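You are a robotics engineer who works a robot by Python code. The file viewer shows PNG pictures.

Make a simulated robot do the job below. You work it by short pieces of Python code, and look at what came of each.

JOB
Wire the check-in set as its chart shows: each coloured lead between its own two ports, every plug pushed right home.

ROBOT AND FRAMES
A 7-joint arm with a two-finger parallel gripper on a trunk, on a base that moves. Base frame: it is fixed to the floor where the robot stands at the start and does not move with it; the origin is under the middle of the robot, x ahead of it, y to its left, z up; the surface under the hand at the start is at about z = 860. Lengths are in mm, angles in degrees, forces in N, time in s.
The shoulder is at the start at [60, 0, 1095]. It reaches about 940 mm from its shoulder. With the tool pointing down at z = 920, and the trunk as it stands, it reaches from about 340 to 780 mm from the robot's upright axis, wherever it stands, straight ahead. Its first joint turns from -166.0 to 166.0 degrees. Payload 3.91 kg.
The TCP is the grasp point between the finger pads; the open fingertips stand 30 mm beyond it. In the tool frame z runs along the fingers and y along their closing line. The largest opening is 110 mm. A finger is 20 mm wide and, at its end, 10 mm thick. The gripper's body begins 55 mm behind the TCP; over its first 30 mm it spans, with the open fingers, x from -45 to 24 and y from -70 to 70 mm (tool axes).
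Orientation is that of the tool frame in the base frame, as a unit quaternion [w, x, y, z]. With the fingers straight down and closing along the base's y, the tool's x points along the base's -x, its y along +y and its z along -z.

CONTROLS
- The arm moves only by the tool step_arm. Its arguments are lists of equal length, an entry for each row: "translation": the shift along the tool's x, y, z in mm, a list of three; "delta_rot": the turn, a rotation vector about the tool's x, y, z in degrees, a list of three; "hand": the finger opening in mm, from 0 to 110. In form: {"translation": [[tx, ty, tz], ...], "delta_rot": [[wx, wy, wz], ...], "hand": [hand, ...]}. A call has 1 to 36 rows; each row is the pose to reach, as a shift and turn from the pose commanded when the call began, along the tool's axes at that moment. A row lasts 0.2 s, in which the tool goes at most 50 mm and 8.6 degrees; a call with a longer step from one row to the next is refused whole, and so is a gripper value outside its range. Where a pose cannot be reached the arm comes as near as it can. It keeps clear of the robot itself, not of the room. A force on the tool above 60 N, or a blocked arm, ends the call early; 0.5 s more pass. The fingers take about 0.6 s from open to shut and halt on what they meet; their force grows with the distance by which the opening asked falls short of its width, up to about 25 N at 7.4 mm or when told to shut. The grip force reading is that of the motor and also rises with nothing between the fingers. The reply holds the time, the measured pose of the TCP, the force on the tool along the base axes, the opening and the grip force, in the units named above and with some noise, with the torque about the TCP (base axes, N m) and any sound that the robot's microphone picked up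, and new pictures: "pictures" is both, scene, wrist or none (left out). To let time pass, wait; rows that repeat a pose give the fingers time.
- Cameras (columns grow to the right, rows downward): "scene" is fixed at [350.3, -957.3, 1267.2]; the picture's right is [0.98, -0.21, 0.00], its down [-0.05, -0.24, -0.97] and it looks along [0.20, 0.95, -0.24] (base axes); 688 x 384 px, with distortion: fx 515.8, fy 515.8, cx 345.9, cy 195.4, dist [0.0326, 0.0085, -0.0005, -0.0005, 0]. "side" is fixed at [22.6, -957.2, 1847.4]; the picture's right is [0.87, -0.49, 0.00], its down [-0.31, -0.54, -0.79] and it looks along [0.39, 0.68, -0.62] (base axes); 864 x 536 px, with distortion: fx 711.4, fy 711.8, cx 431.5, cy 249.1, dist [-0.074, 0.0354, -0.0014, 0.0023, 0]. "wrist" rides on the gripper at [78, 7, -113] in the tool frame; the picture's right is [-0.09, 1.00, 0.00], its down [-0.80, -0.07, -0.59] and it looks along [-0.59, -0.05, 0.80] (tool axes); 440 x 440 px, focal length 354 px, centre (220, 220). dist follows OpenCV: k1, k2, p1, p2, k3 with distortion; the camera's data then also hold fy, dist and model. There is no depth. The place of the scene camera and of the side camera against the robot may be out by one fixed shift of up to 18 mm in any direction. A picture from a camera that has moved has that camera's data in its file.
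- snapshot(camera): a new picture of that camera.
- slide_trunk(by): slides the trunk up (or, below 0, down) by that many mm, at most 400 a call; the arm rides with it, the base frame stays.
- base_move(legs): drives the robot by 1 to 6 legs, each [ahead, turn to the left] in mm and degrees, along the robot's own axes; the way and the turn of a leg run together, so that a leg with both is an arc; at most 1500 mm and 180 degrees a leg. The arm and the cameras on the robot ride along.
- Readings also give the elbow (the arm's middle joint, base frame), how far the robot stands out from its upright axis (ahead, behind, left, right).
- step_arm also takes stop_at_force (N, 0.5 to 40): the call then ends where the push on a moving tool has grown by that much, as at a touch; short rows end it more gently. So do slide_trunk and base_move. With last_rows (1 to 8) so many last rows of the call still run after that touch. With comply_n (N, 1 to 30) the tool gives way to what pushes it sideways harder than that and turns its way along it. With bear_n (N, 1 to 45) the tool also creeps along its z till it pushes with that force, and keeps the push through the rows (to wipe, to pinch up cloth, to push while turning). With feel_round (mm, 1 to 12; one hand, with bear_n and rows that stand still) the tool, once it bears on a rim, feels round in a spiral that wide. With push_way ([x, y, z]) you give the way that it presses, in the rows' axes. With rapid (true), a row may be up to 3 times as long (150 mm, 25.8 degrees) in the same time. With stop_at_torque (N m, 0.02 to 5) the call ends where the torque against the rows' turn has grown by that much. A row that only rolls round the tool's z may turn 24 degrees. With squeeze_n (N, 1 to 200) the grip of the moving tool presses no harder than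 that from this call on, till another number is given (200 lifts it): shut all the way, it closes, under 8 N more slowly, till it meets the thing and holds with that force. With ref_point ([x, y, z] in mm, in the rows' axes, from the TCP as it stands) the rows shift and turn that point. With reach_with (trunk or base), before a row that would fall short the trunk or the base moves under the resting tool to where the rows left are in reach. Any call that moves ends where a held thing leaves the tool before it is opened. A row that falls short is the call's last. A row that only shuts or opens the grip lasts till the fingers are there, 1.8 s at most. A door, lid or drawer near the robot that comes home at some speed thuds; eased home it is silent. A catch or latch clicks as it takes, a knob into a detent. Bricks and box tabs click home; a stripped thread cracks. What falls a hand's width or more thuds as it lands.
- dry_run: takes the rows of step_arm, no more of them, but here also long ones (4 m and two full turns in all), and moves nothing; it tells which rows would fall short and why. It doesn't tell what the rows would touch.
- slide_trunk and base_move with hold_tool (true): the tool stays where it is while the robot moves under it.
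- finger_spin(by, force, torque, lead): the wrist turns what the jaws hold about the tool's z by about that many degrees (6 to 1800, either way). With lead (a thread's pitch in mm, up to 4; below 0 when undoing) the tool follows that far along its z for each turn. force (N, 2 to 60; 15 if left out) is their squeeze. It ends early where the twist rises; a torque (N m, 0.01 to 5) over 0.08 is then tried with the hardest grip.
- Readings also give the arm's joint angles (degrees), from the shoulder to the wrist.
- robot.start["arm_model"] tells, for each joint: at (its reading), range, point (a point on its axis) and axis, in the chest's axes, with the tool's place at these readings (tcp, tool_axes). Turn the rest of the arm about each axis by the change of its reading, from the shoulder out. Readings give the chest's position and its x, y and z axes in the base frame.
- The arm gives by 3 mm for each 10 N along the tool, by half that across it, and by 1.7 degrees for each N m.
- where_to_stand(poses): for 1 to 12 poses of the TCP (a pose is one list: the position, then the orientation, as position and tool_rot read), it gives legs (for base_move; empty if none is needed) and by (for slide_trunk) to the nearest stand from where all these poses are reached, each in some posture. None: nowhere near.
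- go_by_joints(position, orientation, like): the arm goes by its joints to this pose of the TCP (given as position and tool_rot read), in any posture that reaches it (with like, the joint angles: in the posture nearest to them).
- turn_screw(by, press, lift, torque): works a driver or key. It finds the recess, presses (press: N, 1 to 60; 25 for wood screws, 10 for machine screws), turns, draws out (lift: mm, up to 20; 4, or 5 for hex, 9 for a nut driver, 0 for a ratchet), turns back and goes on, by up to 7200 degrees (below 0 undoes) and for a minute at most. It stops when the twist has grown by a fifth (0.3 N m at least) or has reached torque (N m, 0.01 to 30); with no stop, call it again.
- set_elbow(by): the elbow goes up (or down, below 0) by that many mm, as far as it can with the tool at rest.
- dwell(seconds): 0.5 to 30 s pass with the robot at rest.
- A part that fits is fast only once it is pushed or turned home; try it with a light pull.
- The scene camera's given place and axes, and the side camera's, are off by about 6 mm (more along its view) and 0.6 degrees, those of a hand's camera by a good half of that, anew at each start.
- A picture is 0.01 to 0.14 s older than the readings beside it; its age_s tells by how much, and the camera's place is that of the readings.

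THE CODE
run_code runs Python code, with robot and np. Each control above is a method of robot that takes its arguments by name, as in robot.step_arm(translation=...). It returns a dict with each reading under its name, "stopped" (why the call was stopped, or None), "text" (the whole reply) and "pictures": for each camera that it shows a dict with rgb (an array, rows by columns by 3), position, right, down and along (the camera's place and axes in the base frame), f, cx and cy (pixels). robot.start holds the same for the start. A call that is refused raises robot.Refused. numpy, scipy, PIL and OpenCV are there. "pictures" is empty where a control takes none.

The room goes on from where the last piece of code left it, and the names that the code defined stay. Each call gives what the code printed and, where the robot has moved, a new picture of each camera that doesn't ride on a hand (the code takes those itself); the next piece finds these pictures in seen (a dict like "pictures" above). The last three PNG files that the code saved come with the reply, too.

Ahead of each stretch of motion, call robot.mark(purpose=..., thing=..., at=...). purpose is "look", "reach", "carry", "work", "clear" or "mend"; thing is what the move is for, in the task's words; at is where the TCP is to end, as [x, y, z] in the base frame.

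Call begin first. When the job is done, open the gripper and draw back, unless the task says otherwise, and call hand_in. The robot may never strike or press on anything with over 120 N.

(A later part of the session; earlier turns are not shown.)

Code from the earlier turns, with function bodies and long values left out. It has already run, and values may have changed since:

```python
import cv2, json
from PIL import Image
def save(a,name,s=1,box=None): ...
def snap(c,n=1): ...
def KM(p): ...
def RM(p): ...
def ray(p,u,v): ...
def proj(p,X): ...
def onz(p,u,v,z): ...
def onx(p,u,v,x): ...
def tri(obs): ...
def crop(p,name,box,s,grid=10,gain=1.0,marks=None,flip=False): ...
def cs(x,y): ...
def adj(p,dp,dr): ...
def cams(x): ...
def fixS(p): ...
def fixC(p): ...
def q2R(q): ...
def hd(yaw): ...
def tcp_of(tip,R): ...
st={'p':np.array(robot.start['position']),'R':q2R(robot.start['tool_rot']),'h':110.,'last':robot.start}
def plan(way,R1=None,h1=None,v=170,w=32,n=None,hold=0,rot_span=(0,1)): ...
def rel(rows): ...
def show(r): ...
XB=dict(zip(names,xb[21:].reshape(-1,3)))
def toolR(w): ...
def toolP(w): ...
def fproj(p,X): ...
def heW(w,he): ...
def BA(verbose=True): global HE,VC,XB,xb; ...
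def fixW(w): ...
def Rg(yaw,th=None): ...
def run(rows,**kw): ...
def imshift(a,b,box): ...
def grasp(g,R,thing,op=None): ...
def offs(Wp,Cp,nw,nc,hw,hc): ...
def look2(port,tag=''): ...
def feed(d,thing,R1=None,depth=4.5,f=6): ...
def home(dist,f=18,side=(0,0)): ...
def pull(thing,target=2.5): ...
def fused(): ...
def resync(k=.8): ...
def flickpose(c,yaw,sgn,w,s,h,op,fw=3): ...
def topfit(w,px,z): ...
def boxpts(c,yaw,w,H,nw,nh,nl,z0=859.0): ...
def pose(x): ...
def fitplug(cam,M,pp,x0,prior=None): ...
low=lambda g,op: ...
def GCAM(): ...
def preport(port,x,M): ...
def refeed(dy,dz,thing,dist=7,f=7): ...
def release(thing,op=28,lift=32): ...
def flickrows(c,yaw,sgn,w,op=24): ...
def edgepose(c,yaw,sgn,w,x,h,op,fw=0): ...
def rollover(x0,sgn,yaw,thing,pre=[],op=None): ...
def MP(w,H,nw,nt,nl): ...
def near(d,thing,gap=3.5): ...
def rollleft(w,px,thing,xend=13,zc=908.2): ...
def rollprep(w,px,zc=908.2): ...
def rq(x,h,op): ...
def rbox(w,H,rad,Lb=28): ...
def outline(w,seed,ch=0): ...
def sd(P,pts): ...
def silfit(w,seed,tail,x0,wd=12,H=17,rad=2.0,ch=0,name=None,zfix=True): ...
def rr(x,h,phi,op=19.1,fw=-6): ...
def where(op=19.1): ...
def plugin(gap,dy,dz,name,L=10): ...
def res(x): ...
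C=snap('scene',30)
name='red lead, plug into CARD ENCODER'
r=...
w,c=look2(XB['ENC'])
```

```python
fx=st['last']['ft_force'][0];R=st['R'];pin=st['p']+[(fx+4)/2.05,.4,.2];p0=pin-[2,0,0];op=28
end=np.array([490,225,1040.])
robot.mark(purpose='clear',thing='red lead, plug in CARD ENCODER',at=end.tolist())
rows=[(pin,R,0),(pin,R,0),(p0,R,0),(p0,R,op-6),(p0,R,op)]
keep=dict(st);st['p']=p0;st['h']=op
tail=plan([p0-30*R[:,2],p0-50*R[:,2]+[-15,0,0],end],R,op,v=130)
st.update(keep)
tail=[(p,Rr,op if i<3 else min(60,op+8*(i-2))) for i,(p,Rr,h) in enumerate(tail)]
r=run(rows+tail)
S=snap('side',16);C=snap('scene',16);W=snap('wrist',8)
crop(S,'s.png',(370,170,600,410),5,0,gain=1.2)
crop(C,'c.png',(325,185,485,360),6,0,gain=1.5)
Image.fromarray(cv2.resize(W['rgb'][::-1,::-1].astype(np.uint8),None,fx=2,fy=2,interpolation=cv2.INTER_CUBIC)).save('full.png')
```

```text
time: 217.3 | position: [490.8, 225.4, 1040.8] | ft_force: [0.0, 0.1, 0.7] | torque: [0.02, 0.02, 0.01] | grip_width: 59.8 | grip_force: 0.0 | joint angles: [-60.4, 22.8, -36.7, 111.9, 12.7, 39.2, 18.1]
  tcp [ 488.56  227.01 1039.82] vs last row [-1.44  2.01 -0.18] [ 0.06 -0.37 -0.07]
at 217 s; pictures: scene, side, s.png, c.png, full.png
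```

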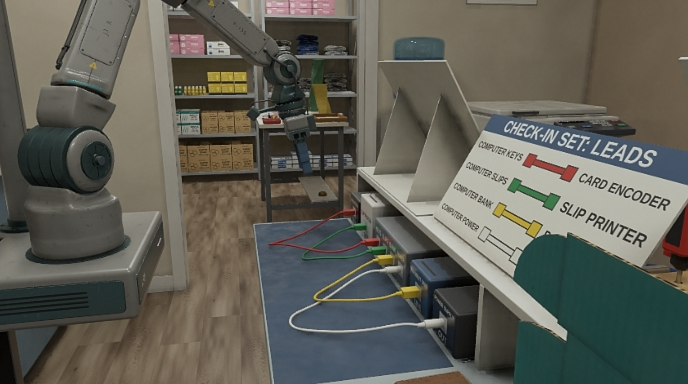

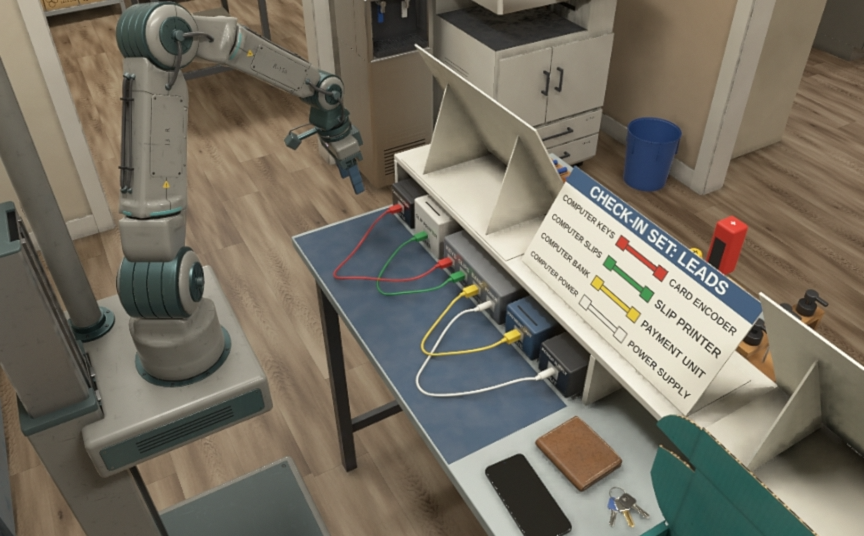

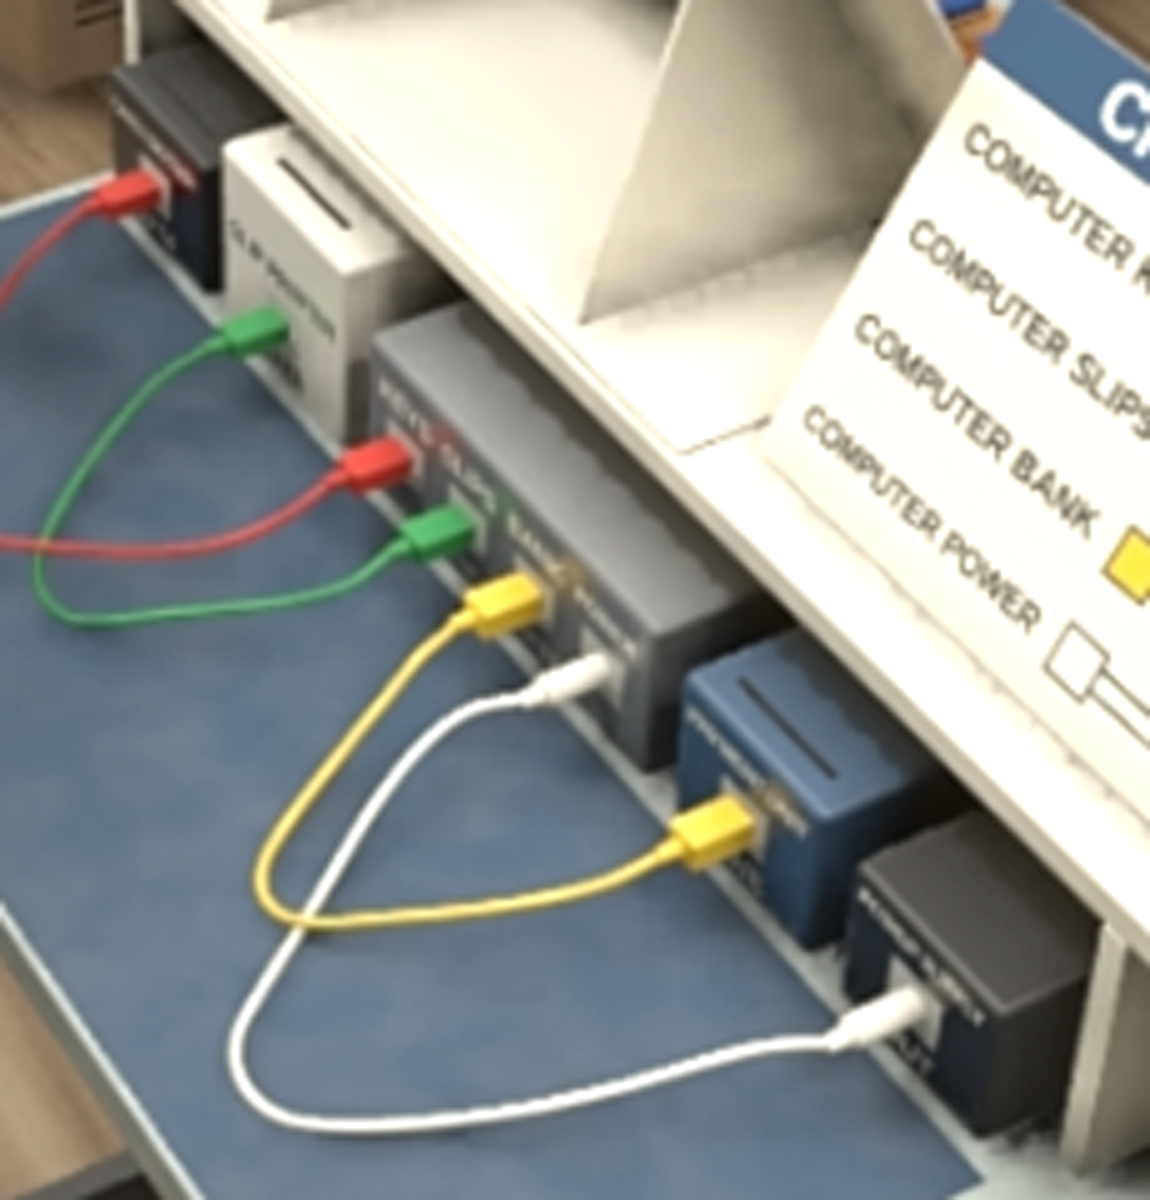

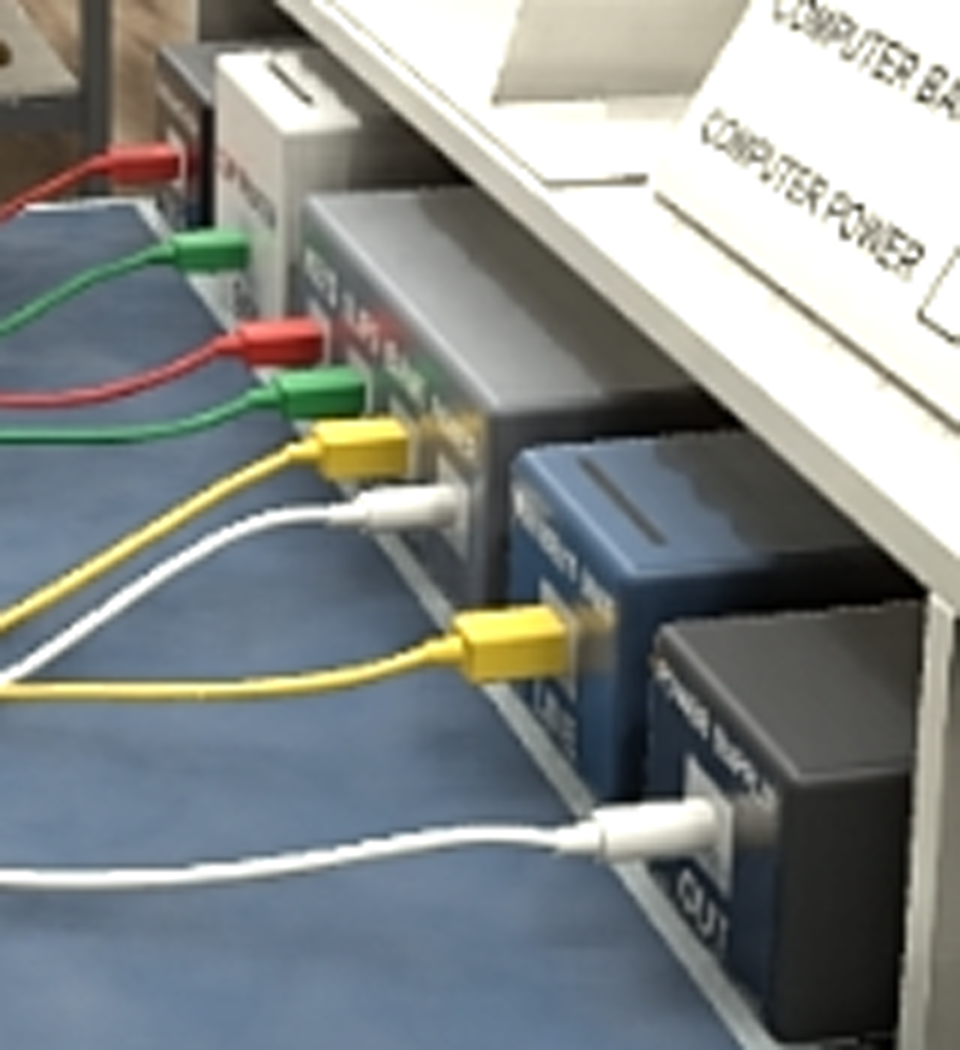

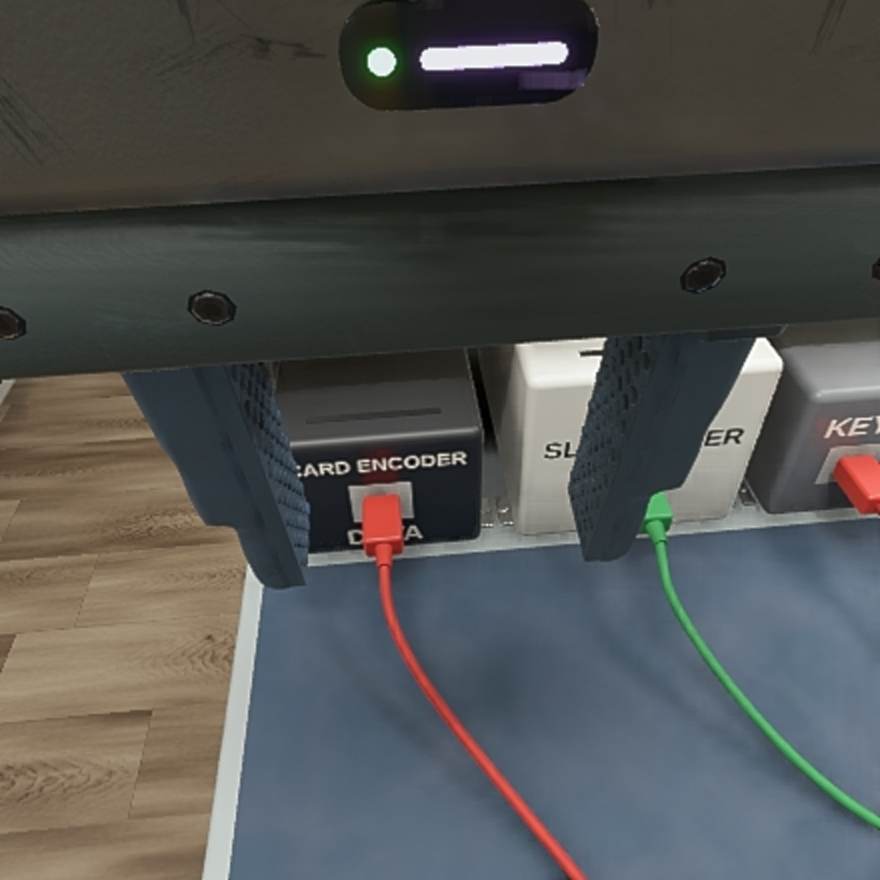

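```python
a=robot.start['pictures'];print(a.keys())
for k,P in(('side',S),('scene',C)):
    if k in a:
        Image.fromarray(np.vstack([a[k]['rgb'].astype(np.uint8),P['rgb'].astype(np.uint8)])).save('cmp_%s.png'%k)
```

```text
dict_keys(['scene', 'wrist', 'side'])
at 217 s; pictures: cmp_side.png, cmp_scene.png
```

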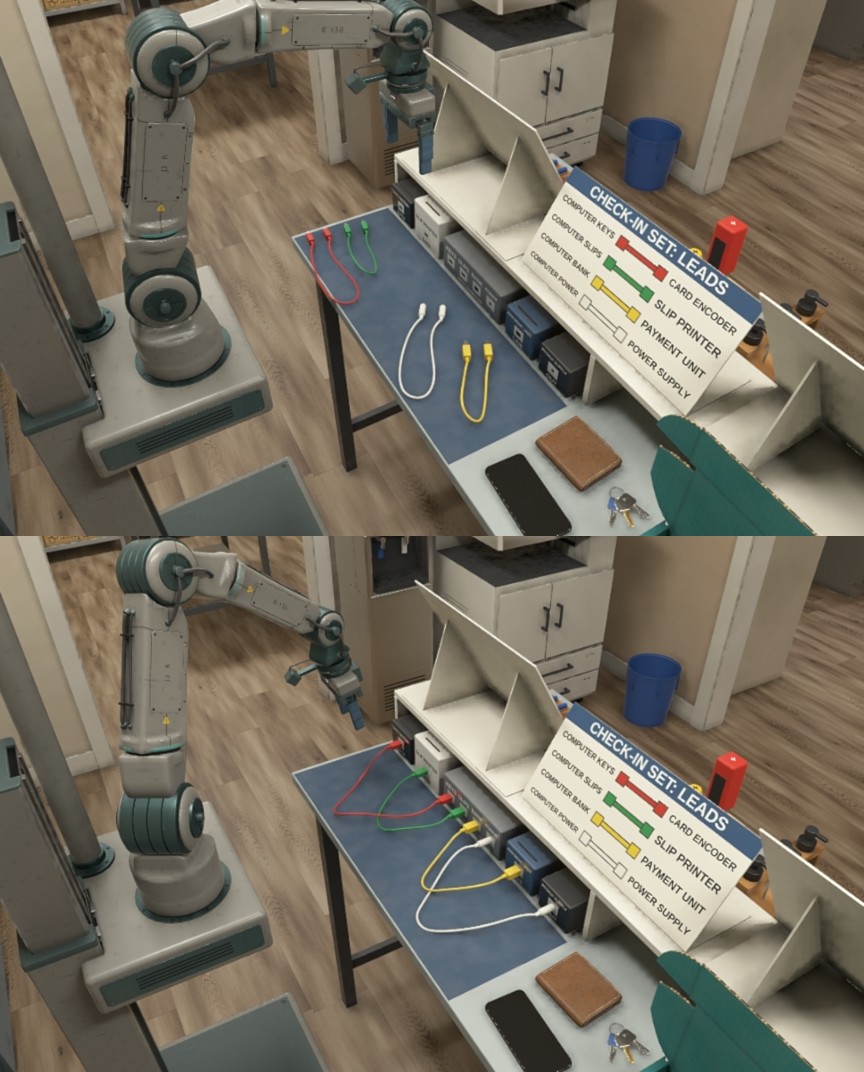

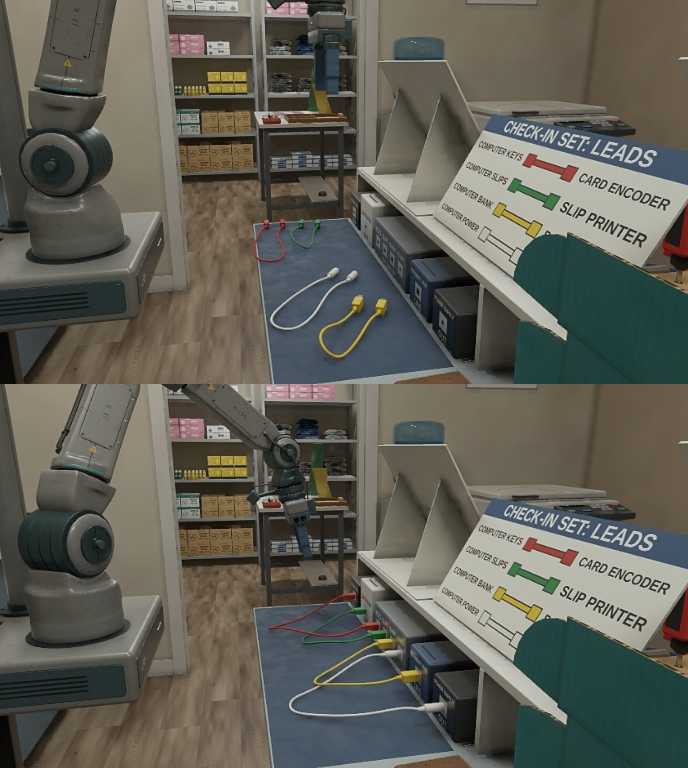

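Request:
hand_in()

```text
Handed in.
```

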